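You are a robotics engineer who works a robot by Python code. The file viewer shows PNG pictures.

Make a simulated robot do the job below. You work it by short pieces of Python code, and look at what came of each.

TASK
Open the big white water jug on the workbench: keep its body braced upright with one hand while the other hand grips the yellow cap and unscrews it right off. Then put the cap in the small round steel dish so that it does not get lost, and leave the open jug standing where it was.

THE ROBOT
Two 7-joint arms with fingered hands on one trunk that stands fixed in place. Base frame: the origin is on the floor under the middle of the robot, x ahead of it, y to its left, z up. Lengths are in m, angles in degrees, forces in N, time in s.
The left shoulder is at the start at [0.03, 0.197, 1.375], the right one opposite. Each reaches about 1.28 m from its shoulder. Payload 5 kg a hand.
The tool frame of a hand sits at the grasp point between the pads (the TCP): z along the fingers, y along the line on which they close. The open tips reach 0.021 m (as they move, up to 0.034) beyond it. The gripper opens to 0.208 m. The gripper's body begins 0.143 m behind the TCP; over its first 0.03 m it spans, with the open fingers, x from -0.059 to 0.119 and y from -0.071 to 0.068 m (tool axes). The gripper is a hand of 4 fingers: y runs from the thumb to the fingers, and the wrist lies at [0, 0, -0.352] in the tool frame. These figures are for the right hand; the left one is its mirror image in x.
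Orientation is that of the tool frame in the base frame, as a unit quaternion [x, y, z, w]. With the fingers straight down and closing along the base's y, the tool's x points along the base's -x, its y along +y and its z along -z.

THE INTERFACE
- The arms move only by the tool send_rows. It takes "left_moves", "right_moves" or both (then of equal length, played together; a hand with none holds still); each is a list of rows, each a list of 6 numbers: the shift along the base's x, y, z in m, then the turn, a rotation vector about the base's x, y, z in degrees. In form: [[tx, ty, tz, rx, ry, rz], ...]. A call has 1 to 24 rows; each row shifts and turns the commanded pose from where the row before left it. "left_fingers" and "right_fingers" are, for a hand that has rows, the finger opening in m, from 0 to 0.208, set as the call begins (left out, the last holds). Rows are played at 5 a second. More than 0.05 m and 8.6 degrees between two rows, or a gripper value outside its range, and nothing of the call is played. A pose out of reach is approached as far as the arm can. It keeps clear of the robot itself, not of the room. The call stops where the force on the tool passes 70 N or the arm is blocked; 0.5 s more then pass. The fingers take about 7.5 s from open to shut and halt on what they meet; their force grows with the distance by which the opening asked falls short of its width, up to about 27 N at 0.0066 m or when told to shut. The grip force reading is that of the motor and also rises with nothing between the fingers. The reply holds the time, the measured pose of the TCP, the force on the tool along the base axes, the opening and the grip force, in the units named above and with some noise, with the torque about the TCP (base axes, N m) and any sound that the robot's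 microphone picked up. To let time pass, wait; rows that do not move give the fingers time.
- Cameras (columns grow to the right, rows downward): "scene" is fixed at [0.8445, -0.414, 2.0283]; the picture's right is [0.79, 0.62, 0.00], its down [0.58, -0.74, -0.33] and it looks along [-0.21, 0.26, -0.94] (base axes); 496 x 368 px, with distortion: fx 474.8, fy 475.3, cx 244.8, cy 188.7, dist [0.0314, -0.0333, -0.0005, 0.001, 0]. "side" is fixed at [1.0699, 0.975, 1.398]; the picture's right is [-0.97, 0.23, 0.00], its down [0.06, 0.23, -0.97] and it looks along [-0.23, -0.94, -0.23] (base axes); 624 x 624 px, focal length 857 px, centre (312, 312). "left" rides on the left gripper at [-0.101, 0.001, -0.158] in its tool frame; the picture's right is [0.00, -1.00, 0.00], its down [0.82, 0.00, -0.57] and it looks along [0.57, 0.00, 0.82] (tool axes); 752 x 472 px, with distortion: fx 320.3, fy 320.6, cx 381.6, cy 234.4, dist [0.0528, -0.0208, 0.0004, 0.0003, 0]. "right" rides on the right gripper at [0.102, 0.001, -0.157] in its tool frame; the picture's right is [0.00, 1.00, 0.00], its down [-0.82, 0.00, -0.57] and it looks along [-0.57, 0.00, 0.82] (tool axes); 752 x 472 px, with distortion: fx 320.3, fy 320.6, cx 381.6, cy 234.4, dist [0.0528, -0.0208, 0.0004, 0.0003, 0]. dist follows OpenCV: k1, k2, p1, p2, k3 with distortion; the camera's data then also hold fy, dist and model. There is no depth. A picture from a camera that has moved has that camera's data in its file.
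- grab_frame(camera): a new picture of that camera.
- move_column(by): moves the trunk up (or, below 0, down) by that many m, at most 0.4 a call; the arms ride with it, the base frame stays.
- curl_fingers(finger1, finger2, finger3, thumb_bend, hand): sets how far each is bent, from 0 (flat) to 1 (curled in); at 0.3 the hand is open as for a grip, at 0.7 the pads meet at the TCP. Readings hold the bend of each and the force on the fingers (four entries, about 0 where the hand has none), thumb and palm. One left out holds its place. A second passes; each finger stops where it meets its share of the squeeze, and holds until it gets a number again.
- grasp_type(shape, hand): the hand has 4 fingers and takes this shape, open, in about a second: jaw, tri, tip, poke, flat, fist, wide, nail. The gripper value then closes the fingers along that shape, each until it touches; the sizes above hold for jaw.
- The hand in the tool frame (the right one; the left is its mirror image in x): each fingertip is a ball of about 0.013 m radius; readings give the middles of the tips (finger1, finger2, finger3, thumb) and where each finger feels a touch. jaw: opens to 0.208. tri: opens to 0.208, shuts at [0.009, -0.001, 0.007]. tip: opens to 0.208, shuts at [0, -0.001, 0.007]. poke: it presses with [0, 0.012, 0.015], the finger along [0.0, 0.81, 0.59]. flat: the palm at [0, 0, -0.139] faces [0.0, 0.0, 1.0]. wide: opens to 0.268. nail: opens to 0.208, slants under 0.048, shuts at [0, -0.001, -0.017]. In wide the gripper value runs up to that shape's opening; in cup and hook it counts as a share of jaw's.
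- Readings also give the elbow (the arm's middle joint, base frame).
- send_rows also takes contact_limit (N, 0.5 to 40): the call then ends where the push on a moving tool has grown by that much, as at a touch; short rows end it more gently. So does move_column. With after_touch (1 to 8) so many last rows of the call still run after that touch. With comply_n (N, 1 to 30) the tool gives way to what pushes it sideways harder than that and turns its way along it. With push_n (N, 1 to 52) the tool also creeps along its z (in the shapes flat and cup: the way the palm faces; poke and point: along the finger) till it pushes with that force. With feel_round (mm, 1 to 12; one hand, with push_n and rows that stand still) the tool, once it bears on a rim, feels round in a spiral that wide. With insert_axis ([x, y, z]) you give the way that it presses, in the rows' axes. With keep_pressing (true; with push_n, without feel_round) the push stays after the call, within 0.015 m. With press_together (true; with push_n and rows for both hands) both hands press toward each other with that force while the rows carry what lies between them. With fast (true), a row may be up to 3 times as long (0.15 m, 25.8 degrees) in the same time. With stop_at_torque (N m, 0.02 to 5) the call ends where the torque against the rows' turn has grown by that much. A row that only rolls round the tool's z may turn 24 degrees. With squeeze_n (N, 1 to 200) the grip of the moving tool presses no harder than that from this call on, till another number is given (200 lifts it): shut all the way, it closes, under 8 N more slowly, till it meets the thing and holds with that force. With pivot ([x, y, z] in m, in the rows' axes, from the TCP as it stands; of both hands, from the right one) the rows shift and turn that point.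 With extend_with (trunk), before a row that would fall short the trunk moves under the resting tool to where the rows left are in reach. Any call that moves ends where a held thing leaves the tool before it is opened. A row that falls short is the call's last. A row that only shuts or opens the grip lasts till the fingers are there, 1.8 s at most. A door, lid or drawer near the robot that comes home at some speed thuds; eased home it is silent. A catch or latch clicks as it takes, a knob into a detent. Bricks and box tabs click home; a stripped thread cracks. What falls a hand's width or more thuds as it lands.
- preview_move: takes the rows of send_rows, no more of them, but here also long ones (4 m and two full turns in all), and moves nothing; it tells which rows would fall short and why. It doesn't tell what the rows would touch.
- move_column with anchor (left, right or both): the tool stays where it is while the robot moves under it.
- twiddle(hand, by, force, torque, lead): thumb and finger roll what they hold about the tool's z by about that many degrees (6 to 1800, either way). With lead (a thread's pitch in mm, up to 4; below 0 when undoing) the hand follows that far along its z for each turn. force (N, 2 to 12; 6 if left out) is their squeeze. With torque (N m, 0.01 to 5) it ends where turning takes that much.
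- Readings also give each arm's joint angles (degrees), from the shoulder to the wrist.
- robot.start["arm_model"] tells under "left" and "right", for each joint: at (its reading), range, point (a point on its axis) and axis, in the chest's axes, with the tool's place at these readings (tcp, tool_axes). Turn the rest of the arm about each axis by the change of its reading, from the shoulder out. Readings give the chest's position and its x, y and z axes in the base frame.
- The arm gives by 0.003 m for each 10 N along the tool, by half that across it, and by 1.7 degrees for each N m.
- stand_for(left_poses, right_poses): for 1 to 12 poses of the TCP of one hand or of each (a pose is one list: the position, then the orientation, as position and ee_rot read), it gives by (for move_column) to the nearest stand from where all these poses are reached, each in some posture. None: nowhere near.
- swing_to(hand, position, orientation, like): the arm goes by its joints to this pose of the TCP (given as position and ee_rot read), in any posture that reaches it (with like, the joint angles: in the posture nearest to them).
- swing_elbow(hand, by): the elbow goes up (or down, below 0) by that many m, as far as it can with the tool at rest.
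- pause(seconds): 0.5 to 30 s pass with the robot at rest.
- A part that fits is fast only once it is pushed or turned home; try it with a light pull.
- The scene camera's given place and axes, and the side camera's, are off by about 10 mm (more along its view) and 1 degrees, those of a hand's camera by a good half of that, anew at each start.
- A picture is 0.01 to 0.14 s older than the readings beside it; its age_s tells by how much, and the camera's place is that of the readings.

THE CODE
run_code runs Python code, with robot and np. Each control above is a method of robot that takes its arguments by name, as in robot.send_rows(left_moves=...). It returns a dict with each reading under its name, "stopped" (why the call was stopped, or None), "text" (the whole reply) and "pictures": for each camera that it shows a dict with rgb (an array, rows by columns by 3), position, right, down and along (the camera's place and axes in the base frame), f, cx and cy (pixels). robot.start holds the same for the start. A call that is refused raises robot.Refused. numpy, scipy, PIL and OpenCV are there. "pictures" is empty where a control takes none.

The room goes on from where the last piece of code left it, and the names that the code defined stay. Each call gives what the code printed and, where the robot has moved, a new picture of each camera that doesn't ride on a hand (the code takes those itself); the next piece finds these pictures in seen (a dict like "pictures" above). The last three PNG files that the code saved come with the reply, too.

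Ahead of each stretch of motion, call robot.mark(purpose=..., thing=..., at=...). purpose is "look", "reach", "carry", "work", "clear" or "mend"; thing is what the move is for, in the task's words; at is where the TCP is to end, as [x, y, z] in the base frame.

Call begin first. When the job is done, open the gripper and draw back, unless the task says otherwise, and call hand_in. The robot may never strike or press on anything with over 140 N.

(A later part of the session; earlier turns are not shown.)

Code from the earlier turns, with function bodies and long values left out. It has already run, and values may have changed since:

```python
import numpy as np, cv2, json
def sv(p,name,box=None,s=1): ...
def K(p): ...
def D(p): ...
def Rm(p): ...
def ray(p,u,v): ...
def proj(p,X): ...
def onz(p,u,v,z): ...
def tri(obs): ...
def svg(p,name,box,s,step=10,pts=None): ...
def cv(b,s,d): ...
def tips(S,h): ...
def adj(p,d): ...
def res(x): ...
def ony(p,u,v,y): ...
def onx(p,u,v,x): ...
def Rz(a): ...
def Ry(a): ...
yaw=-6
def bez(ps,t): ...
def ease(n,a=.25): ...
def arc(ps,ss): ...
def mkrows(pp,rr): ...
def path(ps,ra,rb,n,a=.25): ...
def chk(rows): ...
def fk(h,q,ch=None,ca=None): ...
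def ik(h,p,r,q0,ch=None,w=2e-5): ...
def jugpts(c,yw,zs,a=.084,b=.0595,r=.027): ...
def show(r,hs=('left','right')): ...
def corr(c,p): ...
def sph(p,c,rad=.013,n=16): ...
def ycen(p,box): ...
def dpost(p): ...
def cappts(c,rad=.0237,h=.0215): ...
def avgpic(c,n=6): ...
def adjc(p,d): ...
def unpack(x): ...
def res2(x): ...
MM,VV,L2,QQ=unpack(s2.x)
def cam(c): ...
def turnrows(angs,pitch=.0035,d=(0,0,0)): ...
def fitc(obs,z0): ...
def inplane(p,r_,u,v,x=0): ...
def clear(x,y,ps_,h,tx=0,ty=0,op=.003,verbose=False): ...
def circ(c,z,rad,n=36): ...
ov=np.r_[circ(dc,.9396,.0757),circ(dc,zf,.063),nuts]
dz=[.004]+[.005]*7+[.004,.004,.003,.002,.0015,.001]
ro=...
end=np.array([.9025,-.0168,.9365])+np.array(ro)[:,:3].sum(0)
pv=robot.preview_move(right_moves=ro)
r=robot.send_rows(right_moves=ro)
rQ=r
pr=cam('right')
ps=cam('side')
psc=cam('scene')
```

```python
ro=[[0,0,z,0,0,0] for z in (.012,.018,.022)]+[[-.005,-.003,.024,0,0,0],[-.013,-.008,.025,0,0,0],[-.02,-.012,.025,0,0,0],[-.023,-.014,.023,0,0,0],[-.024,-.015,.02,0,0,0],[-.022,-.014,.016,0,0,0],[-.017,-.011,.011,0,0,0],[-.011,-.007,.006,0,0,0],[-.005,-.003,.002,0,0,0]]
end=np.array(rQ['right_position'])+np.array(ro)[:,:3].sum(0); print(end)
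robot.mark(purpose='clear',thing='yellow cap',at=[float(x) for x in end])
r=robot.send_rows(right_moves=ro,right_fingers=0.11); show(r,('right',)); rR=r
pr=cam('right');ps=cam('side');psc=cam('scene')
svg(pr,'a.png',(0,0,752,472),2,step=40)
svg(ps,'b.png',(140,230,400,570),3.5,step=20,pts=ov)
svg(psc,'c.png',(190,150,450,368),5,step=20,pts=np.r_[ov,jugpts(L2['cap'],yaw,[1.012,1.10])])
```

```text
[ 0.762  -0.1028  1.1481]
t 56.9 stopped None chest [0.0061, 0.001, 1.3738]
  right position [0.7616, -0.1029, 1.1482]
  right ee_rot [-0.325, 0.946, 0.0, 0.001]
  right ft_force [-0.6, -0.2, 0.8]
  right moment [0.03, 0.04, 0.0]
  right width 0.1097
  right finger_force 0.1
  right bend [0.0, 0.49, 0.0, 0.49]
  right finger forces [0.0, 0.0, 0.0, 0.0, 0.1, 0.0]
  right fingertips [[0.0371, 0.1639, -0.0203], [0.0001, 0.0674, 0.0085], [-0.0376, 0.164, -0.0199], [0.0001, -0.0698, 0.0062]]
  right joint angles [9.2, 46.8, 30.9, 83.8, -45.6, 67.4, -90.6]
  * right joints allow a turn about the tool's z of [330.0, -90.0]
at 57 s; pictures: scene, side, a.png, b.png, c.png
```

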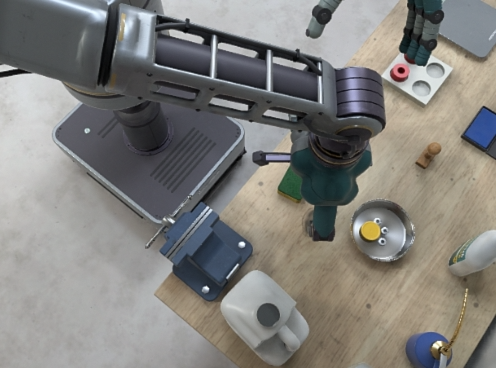

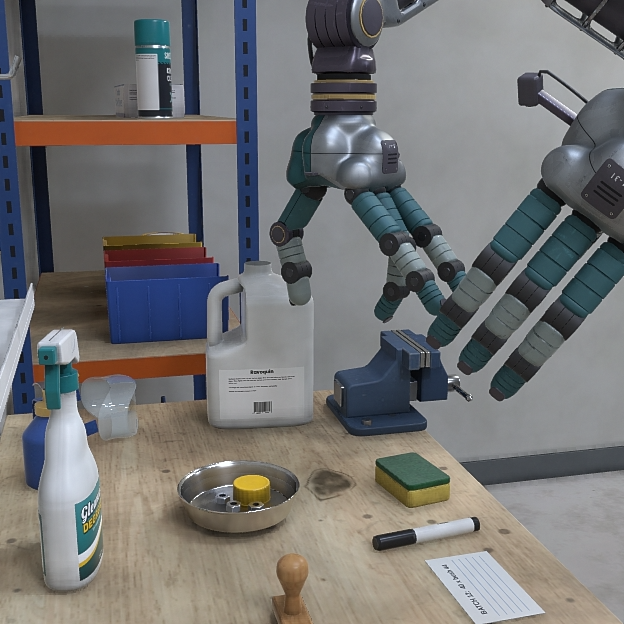

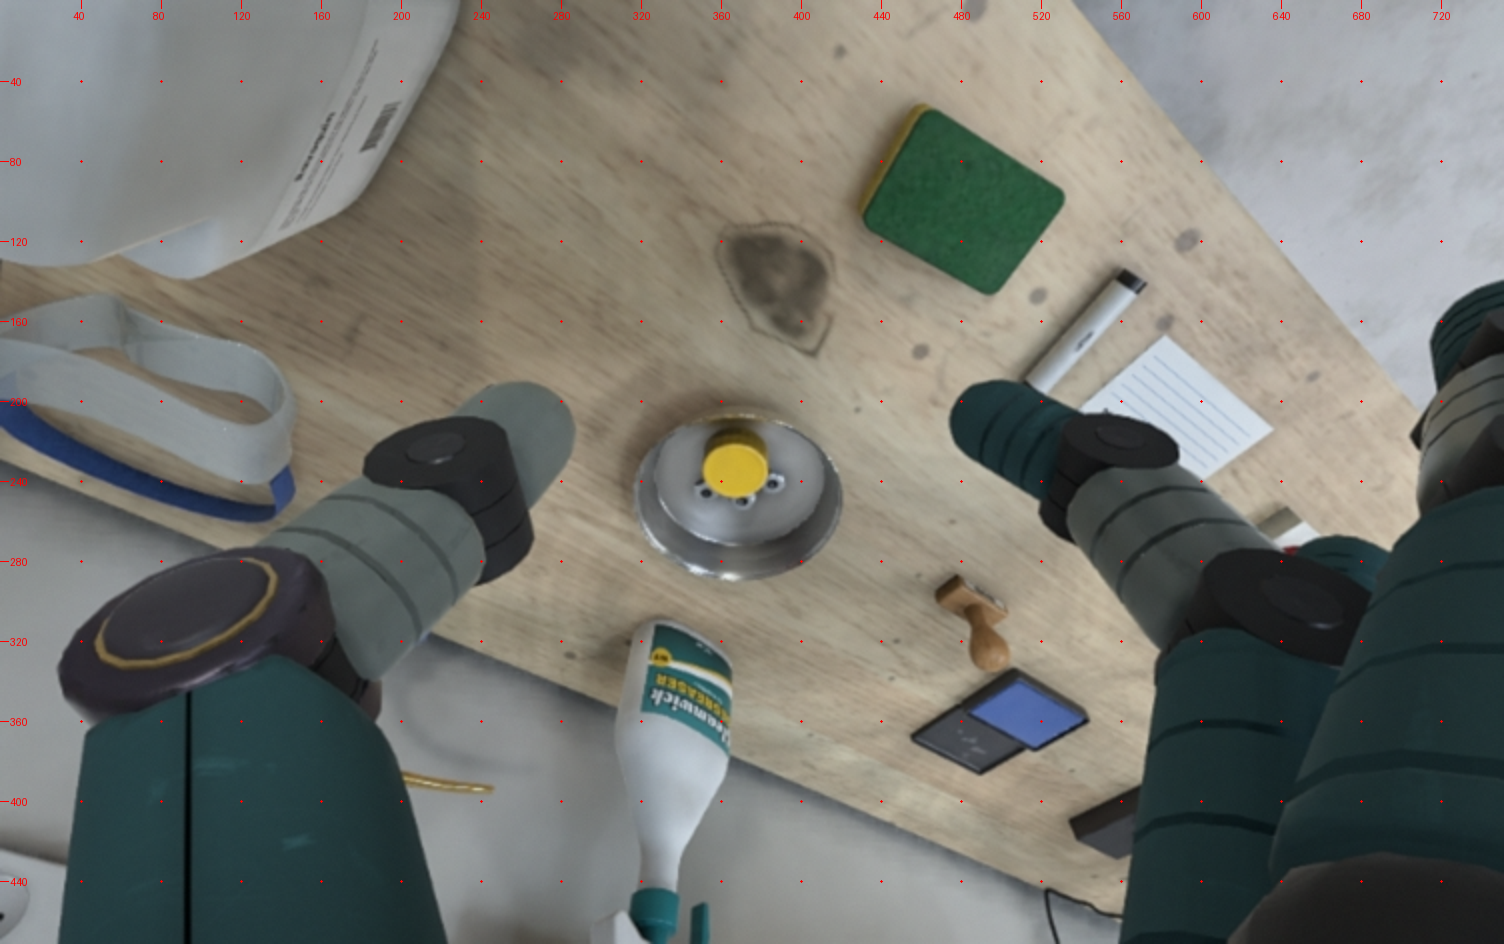

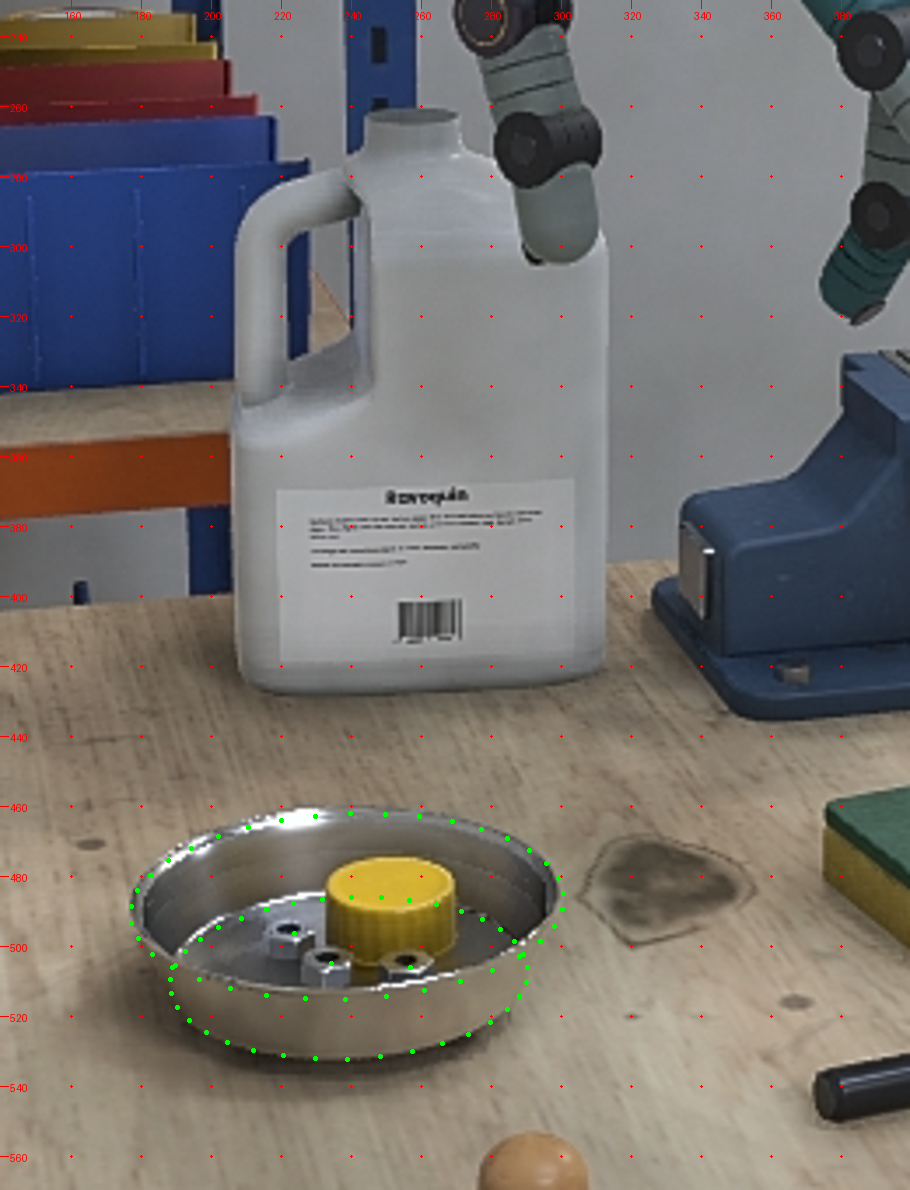

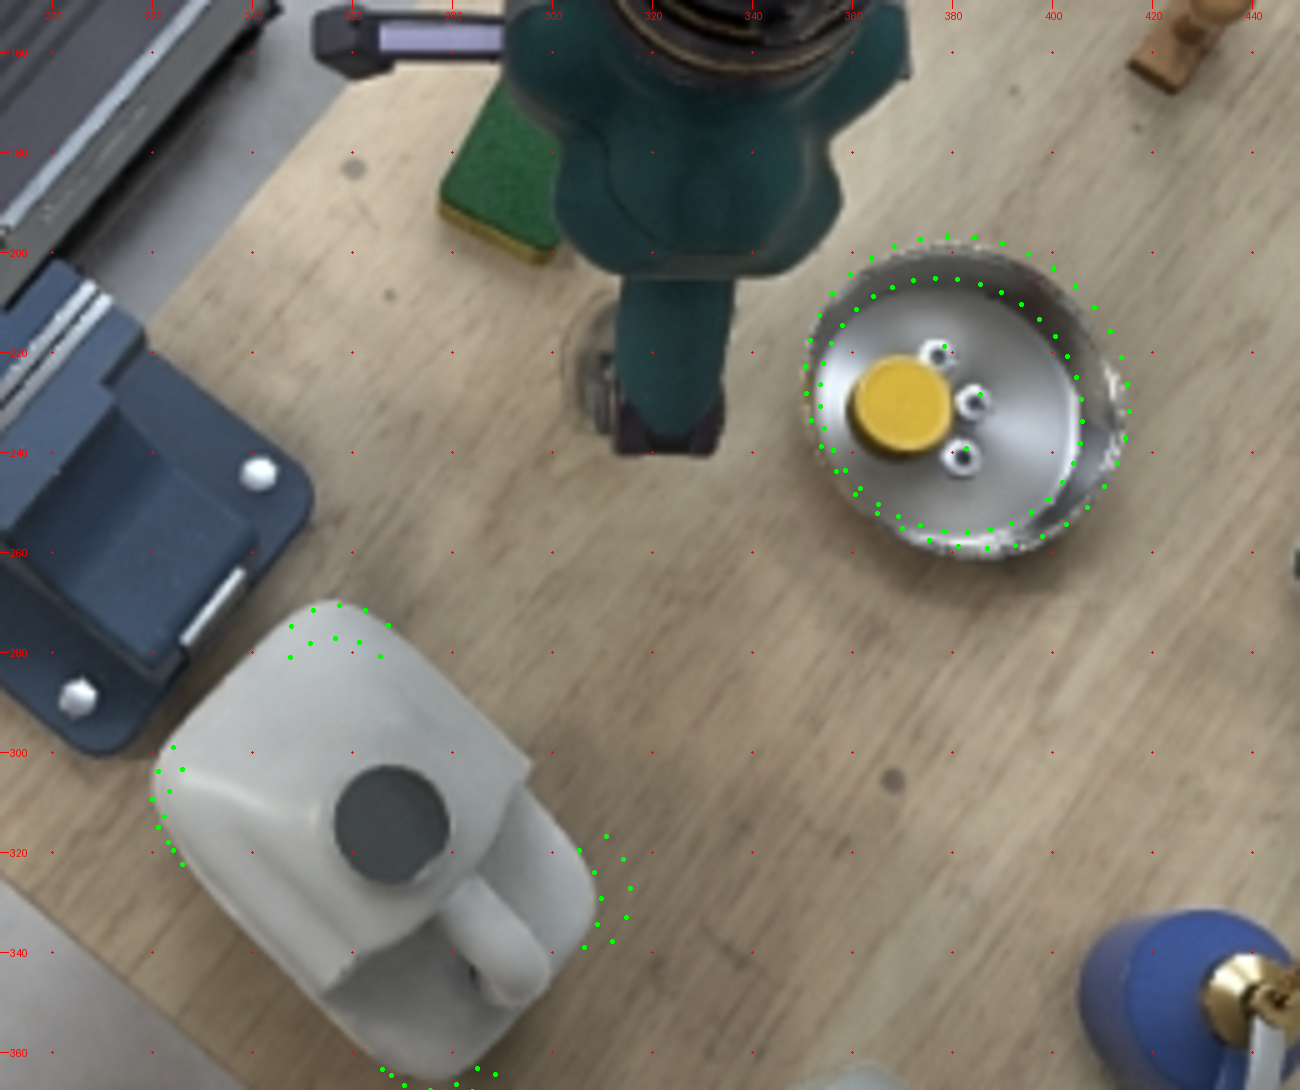

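Request:
hand_in()

```text
Handed in.
```

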